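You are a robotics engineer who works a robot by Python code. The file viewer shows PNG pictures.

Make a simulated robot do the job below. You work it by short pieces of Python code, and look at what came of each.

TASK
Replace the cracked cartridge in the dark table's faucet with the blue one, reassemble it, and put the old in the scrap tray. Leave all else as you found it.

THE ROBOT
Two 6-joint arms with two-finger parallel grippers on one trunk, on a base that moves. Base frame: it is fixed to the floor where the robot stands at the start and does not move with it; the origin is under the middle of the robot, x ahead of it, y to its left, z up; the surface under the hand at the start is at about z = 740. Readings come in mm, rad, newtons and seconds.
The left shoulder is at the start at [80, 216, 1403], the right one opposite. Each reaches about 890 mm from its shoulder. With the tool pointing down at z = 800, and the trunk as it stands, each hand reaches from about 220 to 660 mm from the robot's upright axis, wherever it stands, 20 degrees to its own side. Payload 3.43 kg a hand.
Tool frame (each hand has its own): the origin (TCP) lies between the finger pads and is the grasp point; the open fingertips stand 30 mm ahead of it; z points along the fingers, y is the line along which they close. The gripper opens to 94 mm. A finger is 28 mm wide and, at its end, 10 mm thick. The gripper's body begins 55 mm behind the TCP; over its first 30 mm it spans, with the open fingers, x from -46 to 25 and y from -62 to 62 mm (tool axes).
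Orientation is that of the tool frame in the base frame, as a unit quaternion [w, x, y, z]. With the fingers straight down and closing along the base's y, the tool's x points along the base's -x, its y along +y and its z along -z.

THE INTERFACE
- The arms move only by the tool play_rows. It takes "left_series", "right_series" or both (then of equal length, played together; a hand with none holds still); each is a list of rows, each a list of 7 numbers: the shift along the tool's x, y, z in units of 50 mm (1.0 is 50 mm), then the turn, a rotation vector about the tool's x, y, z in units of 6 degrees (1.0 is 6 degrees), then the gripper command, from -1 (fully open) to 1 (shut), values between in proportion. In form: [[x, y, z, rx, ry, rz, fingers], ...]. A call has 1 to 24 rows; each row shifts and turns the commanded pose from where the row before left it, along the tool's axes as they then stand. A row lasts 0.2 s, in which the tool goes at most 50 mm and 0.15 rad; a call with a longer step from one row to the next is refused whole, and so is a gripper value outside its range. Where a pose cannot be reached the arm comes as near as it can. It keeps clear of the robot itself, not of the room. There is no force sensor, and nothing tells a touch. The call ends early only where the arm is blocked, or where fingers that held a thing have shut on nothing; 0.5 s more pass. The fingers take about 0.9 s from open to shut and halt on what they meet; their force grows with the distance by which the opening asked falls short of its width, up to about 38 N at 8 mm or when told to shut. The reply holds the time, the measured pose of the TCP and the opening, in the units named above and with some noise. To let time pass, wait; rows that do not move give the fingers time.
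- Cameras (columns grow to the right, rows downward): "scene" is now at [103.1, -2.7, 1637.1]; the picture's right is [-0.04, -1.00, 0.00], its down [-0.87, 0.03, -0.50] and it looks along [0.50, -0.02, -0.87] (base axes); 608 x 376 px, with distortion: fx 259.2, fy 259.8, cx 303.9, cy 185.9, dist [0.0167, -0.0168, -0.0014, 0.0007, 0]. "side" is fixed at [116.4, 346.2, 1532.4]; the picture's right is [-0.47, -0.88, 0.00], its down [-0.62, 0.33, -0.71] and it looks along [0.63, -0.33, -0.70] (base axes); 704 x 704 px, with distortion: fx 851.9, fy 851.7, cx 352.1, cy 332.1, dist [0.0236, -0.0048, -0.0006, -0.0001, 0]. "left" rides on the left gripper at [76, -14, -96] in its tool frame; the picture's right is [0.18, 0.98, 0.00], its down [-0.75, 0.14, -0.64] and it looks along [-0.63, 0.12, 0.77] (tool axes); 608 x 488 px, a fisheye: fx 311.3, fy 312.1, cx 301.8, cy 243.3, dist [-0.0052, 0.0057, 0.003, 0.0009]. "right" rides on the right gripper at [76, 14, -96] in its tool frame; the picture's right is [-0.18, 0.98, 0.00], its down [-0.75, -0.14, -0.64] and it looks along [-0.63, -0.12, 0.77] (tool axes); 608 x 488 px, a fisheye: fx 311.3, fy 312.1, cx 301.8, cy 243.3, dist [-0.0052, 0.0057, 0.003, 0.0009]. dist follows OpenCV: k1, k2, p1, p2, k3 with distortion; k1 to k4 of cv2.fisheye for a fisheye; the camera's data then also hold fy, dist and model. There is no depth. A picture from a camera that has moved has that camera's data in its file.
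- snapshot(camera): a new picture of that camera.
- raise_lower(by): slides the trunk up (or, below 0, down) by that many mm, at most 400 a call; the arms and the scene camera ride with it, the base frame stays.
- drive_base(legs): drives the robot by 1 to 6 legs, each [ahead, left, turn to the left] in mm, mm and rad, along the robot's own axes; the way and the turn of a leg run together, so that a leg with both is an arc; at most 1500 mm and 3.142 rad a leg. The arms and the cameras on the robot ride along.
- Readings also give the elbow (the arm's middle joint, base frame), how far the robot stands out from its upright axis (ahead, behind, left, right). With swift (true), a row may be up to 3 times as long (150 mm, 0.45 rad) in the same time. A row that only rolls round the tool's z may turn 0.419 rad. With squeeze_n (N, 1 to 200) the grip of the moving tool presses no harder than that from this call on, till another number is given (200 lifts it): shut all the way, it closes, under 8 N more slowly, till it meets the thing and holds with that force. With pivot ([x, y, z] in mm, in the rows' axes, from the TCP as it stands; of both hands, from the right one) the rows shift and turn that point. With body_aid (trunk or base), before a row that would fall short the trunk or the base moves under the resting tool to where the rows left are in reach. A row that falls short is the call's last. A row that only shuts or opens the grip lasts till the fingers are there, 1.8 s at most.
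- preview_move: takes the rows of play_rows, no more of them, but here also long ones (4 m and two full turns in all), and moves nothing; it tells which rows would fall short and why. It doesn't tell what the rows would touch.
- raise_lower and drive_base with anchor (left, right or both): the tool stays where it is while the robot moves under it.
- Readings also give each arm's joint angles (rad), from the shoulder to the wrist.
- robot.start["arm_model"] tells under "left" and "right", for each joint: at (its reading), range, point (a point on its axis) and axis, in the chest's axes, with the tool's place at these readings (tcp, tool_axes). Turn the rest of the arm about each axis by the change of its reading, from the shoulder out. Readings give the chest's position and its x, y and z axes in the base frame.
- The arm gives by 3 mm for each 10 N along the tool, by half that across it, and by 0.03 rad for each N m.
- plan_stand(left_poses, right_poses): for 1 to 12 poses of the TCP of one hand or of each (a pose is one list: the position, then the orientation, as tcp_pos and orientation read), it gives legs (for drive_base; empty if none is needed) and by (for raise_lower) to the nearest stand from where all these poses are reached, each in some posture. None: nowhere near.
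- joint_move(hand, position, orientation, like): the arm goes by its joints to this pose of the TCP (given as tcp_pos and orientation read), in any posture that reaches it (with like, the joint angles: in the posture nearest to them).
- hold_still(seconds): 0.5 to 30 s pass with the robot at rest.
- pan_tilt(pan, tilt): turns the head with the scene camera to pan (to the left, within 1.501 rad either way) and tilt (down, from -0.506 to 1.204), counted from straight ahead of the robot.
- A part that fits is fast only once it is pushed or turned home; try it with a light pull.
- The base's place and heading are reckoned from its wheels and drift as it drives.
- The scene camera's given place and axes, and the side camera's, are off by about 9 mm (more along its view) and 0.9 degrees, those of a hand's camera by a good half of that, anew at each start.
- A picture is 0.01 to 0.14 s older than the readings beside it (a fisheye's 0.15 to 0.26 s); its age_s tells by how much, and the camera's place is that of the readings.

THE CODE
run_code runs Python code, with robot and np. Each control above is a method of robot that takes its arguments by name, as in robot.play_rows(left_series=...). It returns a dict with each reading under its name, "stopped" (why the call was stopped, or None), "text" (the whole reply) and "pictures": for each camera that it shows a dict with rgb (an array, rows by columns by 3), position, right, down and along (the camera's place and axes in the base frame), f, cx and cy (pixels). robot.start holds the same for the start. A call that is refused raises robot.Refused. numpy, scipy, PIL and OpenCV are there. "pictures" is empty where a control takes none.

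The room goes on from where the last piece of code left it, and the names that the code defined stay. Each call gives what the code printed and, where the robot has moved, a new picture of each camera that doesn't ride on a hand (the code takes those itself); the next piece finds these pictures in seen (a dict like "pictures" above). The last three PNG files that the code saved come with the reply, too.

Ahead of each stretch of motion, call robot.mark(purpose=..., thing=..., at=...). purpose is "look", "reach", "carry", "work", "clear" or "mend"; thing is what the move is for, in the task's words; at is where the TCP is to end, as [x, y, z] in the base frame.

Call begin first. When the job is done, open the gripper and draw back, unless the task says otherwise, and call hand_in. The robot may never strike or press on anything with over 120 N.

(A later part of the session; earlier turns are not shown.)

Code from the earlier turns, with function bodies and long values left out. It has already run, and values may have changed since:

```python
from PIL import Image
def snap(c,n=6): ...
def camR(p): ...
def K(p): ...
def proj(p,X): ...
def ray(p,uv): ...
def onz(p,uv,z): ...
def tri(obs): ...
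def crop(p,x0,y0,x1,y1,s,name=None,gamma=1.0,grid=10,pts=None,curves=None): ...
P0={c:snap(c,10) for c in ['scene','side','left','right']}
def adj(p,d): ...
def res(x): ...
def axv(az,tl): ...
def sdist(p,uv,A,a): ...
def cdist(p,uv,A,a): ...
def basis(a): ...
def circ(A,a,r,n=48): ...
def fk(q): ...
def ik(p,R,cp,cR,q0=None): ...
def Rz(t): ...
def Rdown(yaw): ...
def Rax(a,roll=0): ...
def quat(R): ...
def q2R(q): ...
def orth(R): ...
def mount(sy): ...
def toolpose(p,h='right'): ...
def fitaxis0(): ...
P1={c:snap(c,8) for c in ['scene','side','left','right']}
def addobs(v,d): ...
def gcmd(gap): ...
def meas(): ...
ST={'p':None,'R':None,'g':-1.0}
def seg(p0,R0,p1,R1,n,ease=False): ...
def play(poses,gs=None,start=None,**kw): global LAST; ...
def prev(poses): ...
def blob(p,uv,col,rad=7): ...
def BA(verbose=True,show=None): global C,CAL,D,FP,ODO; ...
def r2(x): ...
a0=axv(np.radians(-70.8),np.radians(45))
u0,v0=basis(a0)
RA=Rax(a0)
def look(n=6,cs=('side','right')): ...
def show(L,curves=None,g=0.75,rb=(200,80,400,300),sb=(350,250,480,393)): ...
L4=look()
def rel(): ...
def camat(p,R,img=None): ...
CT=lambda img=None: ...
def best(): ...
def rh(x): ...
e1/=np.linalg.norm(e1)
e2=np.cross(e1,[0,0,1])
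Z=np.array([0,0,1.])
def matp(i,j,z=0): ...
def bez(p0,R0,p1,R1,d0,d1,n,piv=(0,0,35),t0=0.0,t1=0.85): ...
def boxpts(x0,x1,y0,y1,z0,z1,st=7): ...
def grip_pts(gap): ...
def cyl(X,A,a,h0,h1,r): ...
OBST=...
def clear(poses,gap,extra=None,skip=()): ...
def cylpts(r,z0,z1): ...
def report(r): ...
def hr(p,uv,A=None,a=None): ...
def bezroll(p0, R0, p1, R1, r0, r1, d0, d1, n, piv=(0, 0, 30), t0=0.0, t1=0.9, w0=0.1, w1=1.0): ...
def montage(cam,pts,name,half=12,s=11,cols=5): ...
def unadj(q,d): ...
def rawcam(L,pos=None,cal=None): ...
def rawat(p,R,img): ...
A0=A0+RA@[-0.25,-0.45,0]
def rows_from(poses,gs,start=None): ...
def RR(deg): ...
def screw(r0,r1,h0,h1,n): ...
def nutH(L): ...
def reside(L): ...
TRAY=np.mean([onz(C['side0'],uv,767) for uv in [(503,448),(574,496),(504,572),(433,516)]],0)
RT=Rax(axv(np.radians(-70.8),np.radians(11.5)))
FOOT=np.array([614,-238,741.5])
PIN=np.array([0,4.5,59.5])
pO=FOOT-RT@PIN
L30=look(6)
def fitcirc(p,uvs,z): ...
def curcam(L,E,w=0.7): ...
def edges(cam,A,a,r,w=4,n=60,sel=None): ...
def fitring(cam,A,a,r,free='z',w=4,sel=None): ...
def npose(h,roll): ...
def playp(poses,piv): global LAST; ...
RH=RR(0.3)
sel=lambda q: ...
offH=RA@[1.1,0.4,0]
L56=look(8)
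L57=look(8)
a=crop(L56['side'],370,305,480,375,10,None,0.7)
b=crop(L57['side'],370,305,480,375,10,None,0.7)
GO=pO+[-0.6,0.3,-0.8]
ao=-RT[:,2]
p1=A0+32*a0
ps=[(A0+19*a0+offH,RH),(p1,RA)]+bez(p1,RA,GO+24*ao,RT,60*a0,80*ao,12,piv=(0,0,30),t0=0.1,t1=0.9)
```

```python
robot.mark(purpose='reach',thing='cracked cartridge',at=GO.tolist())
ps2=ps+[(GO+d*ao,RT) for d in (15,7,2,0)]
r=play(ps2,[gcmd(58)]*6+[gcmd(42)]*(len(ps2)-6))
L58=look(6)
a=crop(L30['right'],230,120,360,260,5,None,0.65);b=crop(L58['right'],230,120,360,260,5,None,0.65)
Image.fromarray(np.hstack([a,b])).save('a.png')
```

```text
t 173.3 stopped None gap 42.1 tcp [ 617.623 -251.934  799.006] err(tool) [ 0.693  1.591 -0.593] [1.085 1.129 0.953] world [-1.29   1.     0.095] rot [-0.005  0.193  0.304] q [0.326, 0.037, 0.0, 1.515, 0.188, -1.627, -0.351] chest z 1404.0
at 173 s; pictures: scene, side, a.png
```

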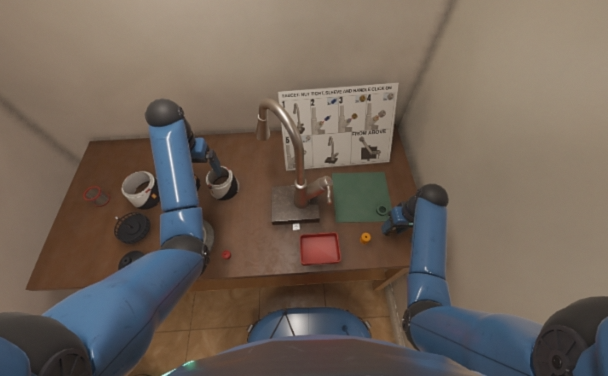

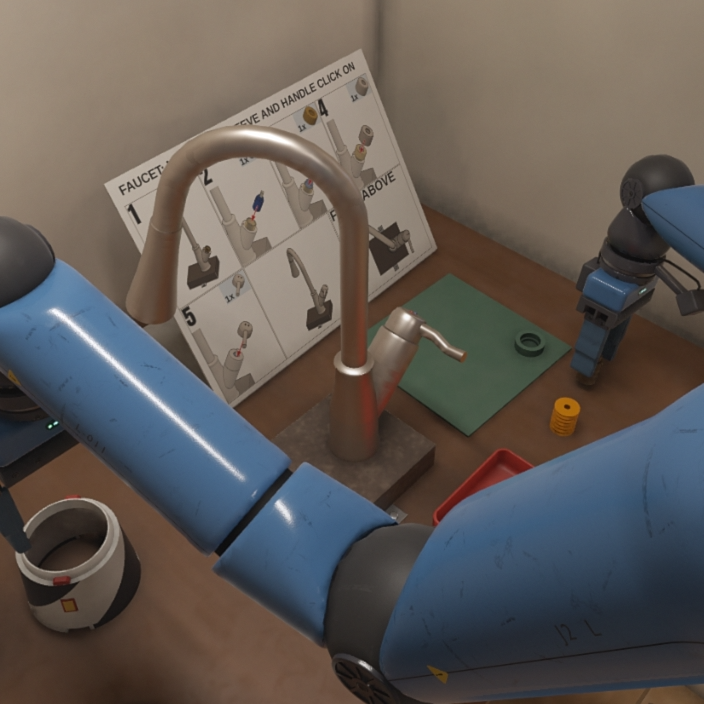

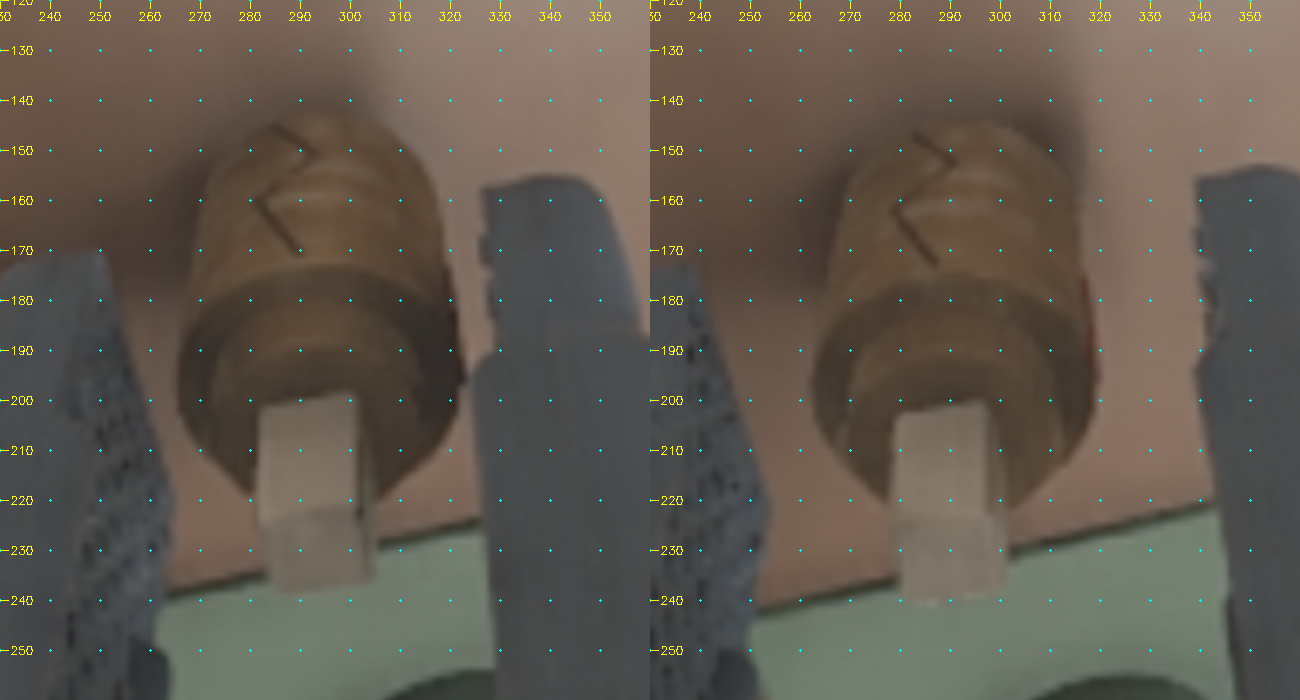

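```python
G2=GO+RT@[0,-1.0,0]
r=play([(G2,RT)]*2,[1,1])
del OBST['old'];del OBST['oldstem']
pT=G2+np.r_[(TRAY-17*e2)[:2]-FOOT[:2],2.0]
p1=G2+8*Z
ps=[(p1,RT)]+bez(p1,RT,pT+5*Z,RT,85*Z,80*Z,13,piv=(0,0,58))+[(pT+1.5*Z,RT),(pT,RT),(pT,RT)]
clear(ps,24,cylpts(12,20,60));prev(ps)
print(np.array([[(p+R@PIN-TRAY)@e1,(p+R@PIN-TRAY)@e2,(p+R@PIN)[2]] for p,R in ps]).round(0))
```

```text
t 174.2 stopped None gap 23.6 tcp [ 617.366 -254.353  797.96 ] err(tool) [ 1.731  0.227 -0.006] [ 0.914  1.104 -0.685] world [-1.44   0.116  0.471] rot [-0.028  0.223  0.339] q [0.33, 0.037, 0.0, 1.515, 0.187, -1.628, -0.354] chest z 1404.0
clear {'tube': (106.0, 10), 'col': (96.0, 10), 'branch': (93.0, 8), 'spool': (24.6, 4), 'holder': (51.7, 0), 'hub': (86.9, 7), 'lever': (36.5, 8)} max step 32.11887881175309 0.0
every row is in reach
[[ 55. 233. 749.]
 [ 55. 232. 759.]
 [ 53. 224. 774.]
 [ 49. 207. 789.]
 [ 44. 183. 800.]
 [ 38. 155. 807.]
 [ 31. 125. 810.]
 [ 24.  93. 809.]
 [ 17.  63. 805.]
 [ 11.  34. 798.]
 [  6.  11. 787.]
 [  2.  -7. 773.]
 [ -0. -15. 758.]
 [ -0. -16. 748.]
 [ -0. -16. 744.]
 [ -0. -16. 743.]
 [ -0. -16. 743.]]
at 174 s; pictures: scene, side
```

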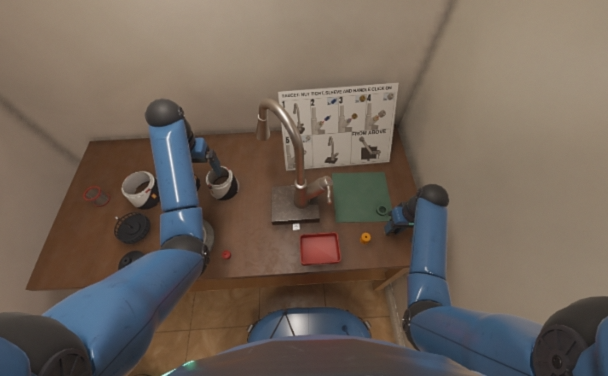

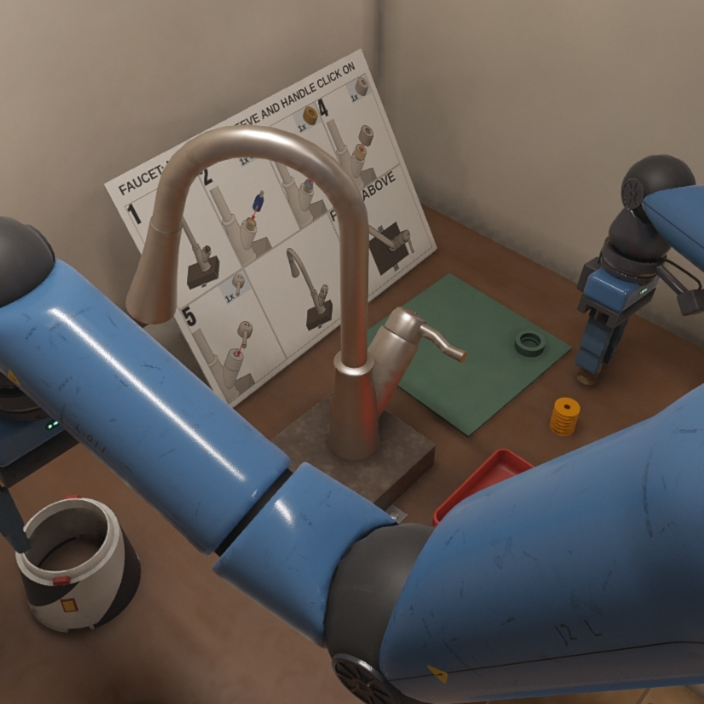

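```python
robot.mark(purpose='carry',thing='cracked cartridge',at=pT.tolist())
r=play(ps)
L59=look(6)
crop(L59['right'],120,20,480,320,3,'a.png',0.7,grid=20)
```

```text
t 177.7 stopped None gap 23.6 tcp [494.299 -28.89  800.82 ] err(tool) [-1.253  1.777 -0.568] [-2.323  1.88  -2.466] world [1.199 1.994 1.851] rot [-0.134  0.279  0.255] q [-0.419, -0.084, 0.0, 1.656, 0.19, -1.501, 0.384] chest z 1404.1
at 178 s; pictures: scene, side, a.png
```

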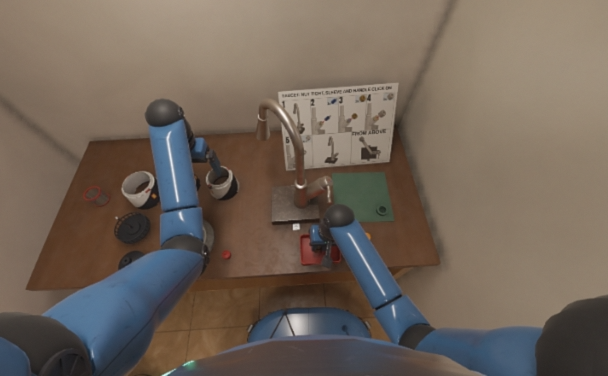

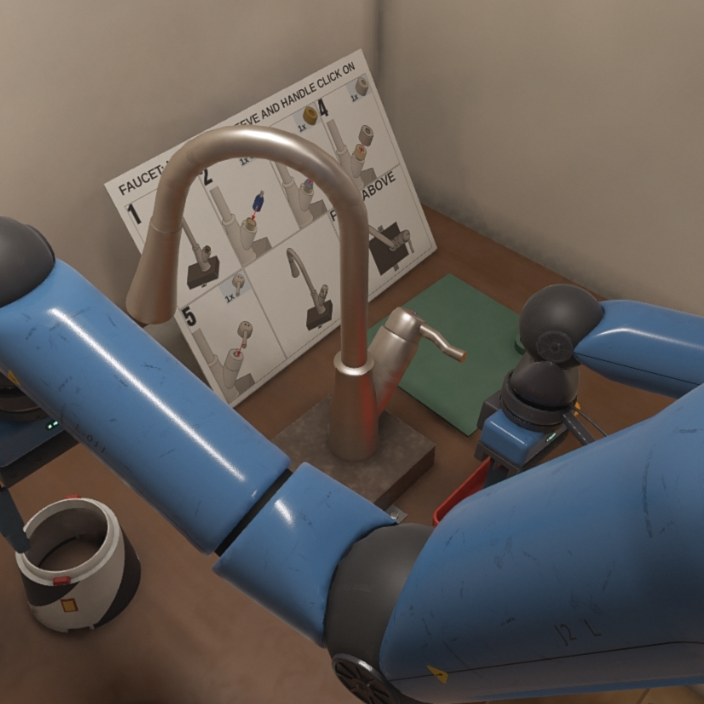

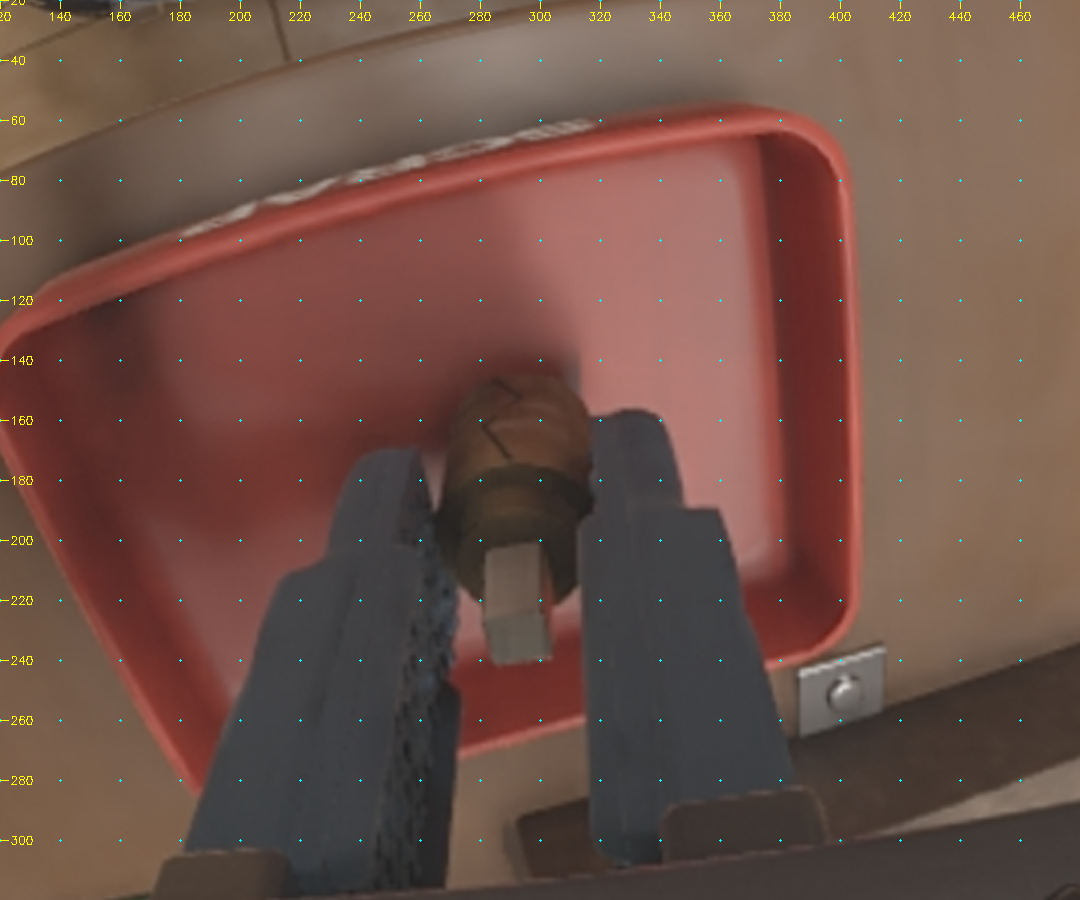

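```python
END=pT+110*ao+30*e2
robot.mark(purpose='clear',thing='cracked cartridge',at=END.tolist())
r=play([(pT,RT)]*2,gcmd(34))
L60=look(6)
a=crop(L59['right'],230,120,360,260,5,None,0.65);b=crop(L60['right'],230,120,360,260,5,None,0.65)
Image.fromarray(np.hstack([a,b])).save('a.png')
ps=bez(ST['p'],RT,END,RT,70*ao,-20*ao-15*e2,8,piv=(0,0,30))
clear(ps,94);prev(ps)
```

```text
t 178.9 stopped None gap 34.5 tcp [494.411 -28.78  800.532] err(tool) [-1.396  1.785 -0.273] [-2.545  1.848 -2.166] world [1.355 2.099 1.557] rot [-0.135  0.271  0.251] q [-0.419, -0.084, 0.0, 1.656, 0.19, -1.501, 0.384] chest z 1404.0
clear {'tube': (108.1, 0), 'col': (97.9, 0), 'branch': (99.8, 0), 'spool': (74.8, 0), 'holder': (185.2, 0), 'hub': (102.3, 0), 'lever': (46.3, 0)} max step 20.20598290735194 0.0
every row is in reach
at 179 s; pictures: scene, side, a.png
```

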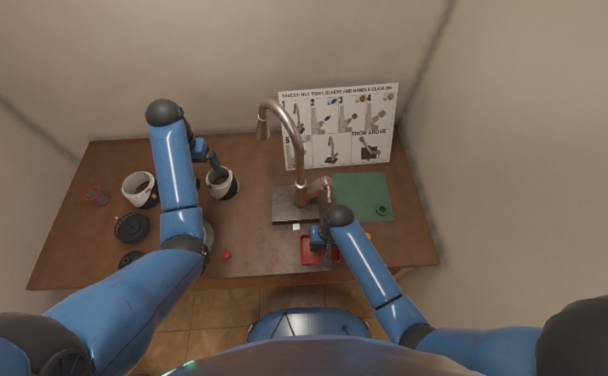

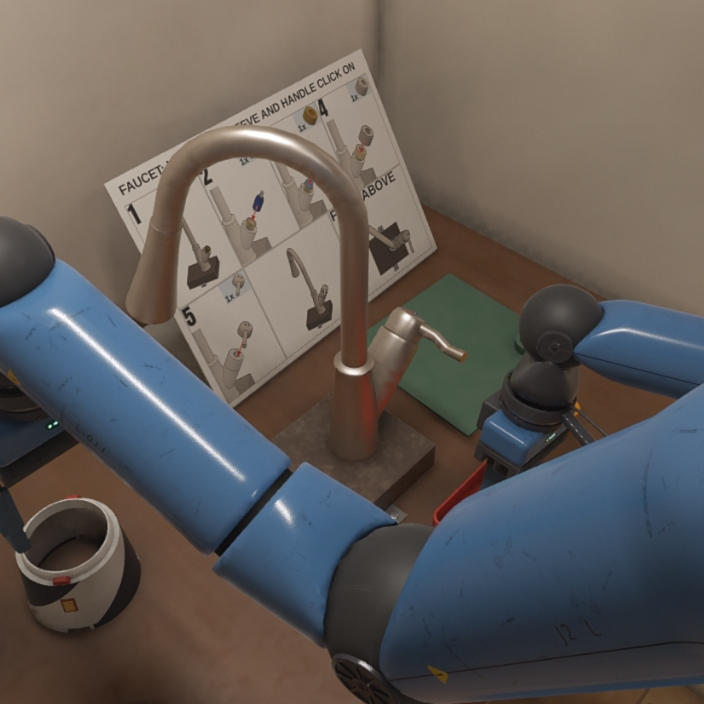

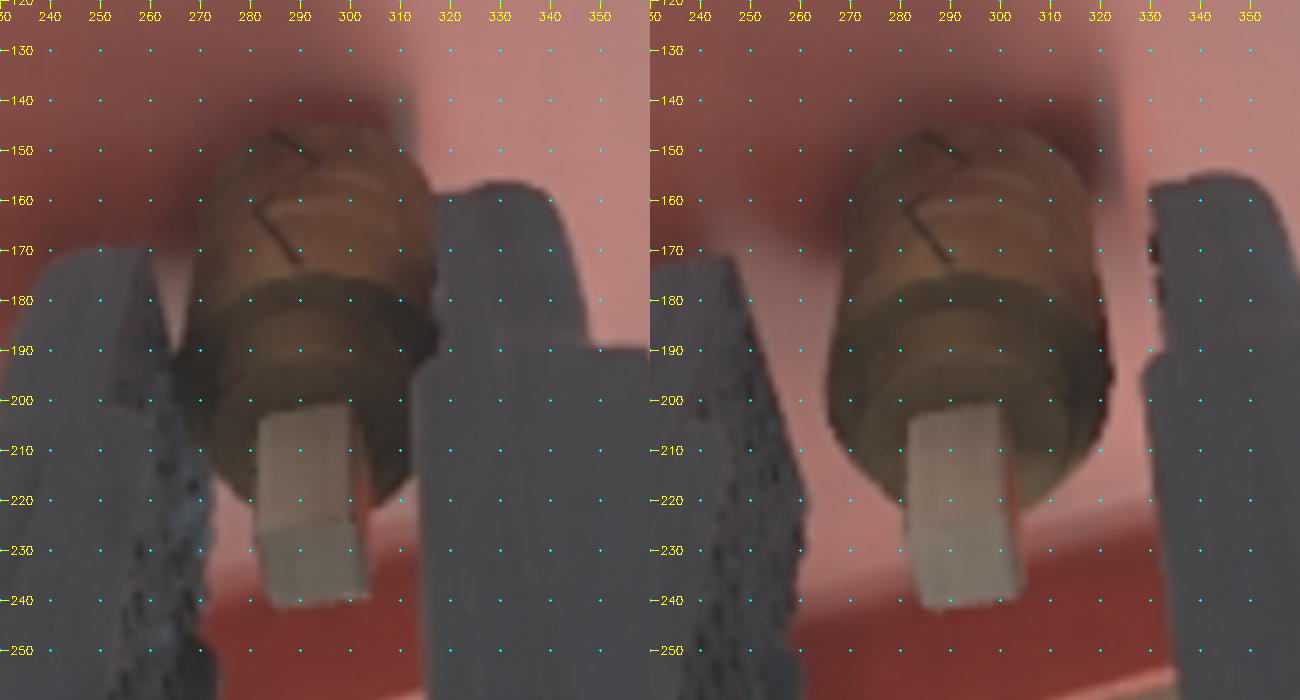

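```python
r=play(ps,[gcmd(g) for g in (42,50,62,76,94,94,94,94)])
LF=look(10,('side','right','scene'))
a=crop(P0['side'],320,250,620,470,3,None,0.75,grid=0);b=crop(LF['side'],320,250,620,470,3,None,0.75,grid=0)
Image.fromarray(np.vstack([a,b])).save('a.png')
a=crop(P1['scene'],20,70,450,300,3,None,0.75,grid=0);b=crop(LF['scene'],20,70,450,300,3,None,0.75,grid=0)
Image.fromarray(np.vstack([a,b])).save('b.png')
crop(LF['right'],60,0,608,330,2.3,'c.png',0.75,grid=0)
```

```text
t 181.0 stopped None gap 93.5 tcp [510.668 -79.756 908.799] err(tool) [-1.211  0.33  -1.054] [-1.013  0.93  -1.239] world [0.922 0.733 1.249] rot [-0.165 -0.012  0.256] q [-0.26, -0.115, 0.0, 2.025, 0.209, -1.859, 0.295] chest z 1404.0
at 181 s; pictures: scene, side, a.png, b.png, c.png
```

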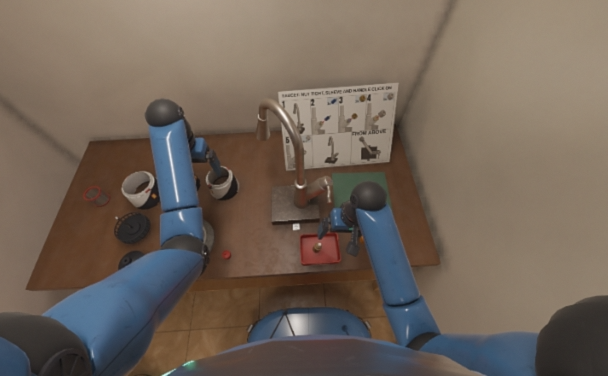

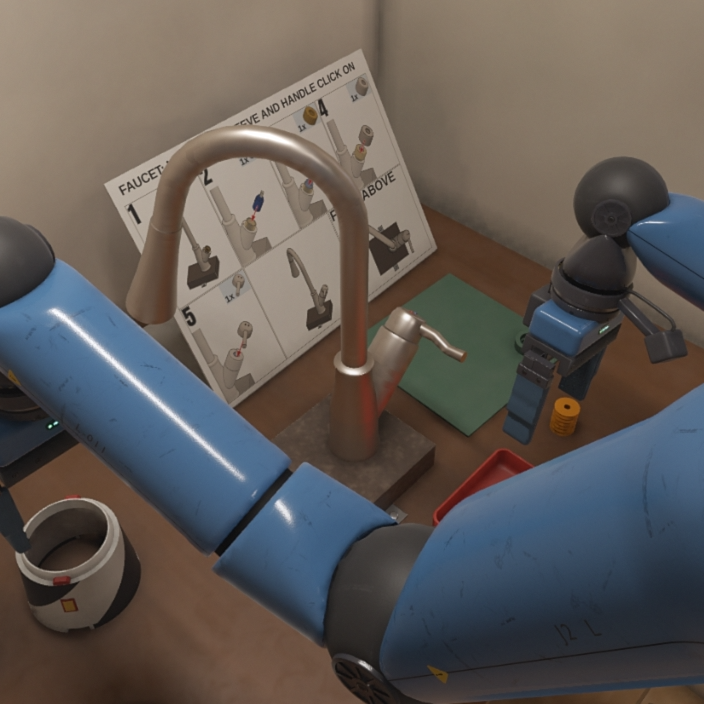

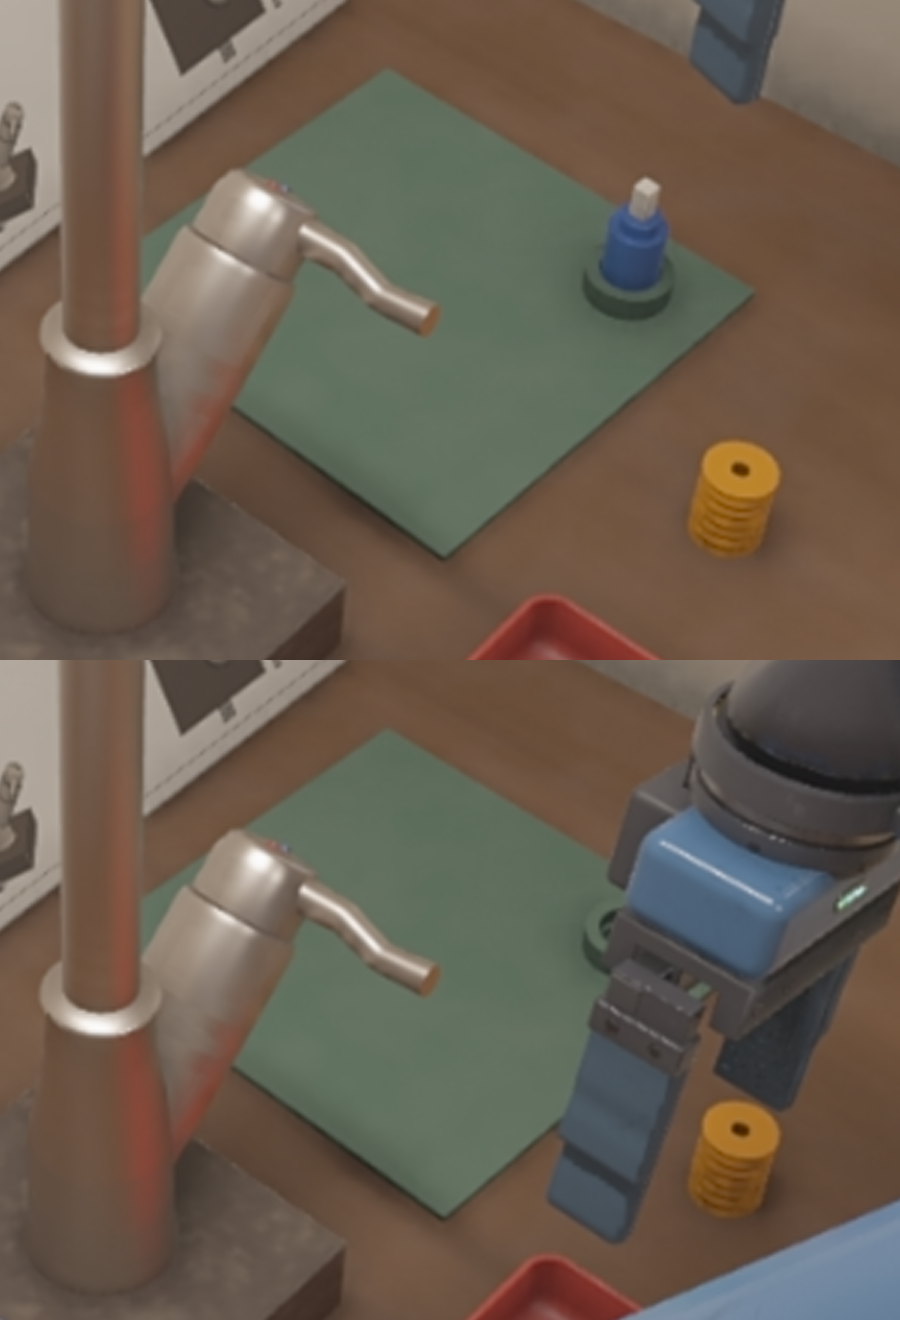

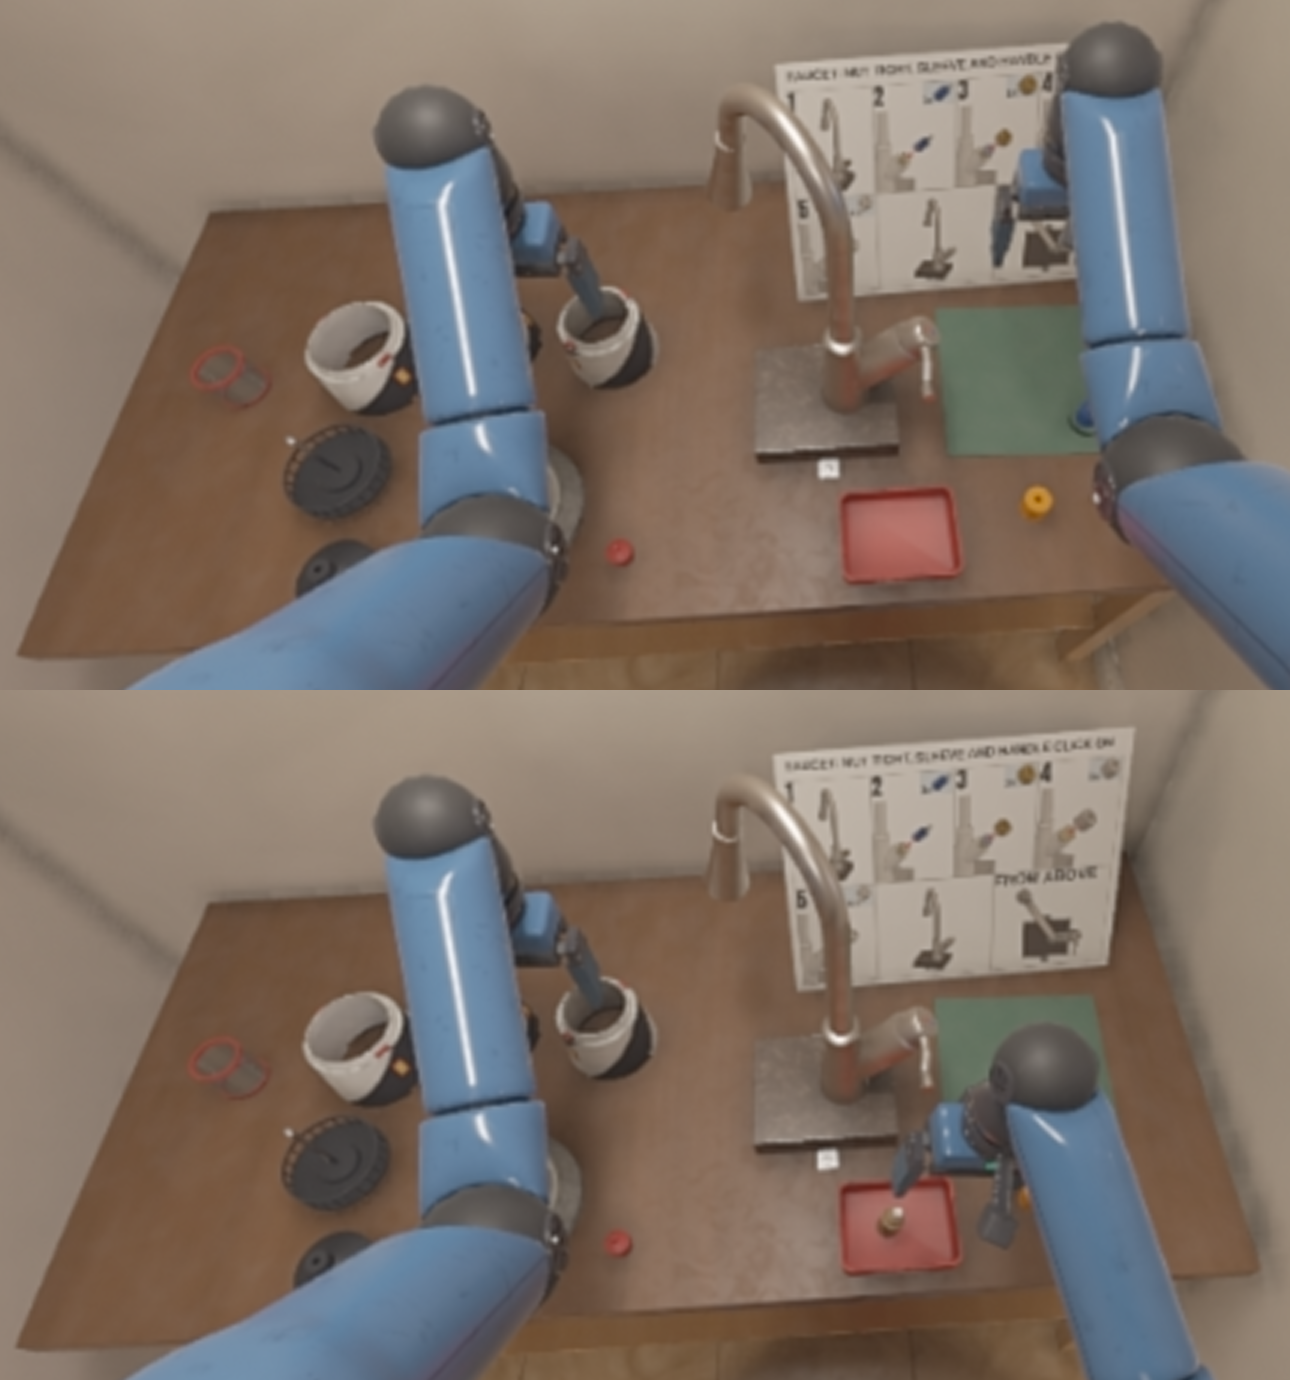

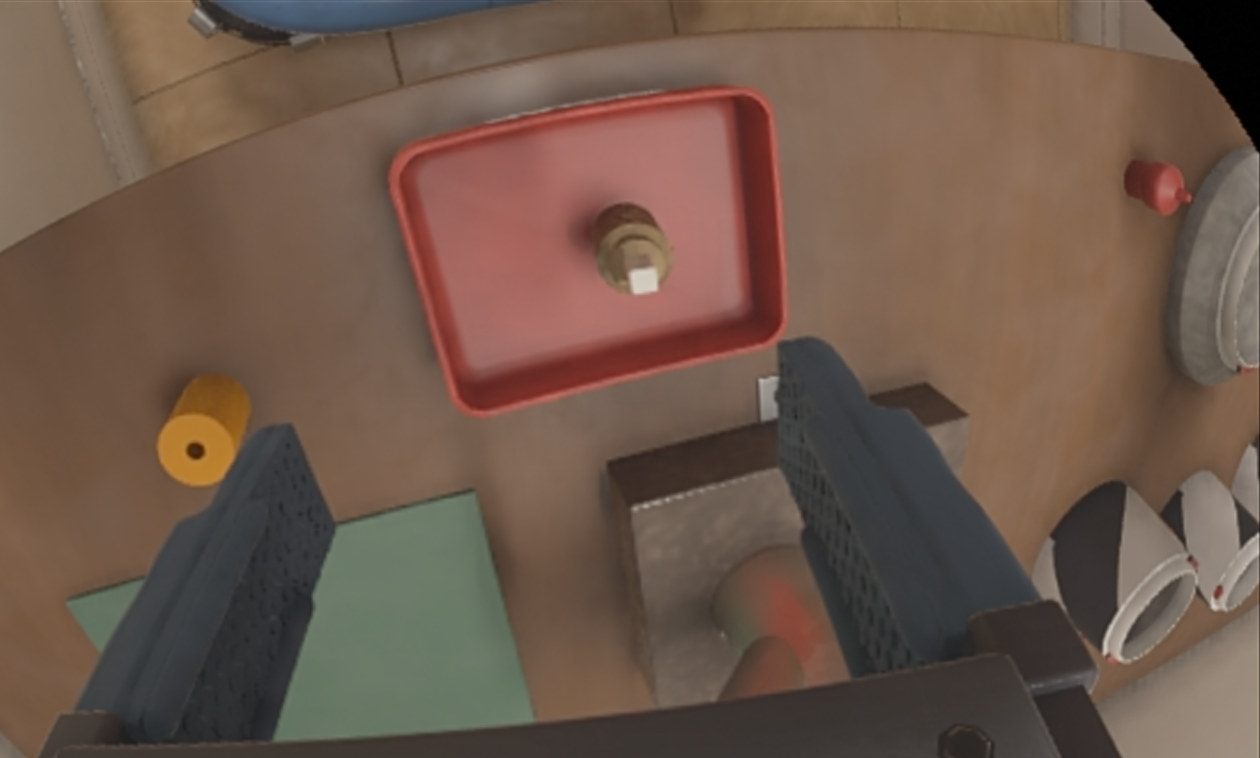

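Request:
hand_in()

```text
Handed in.
```

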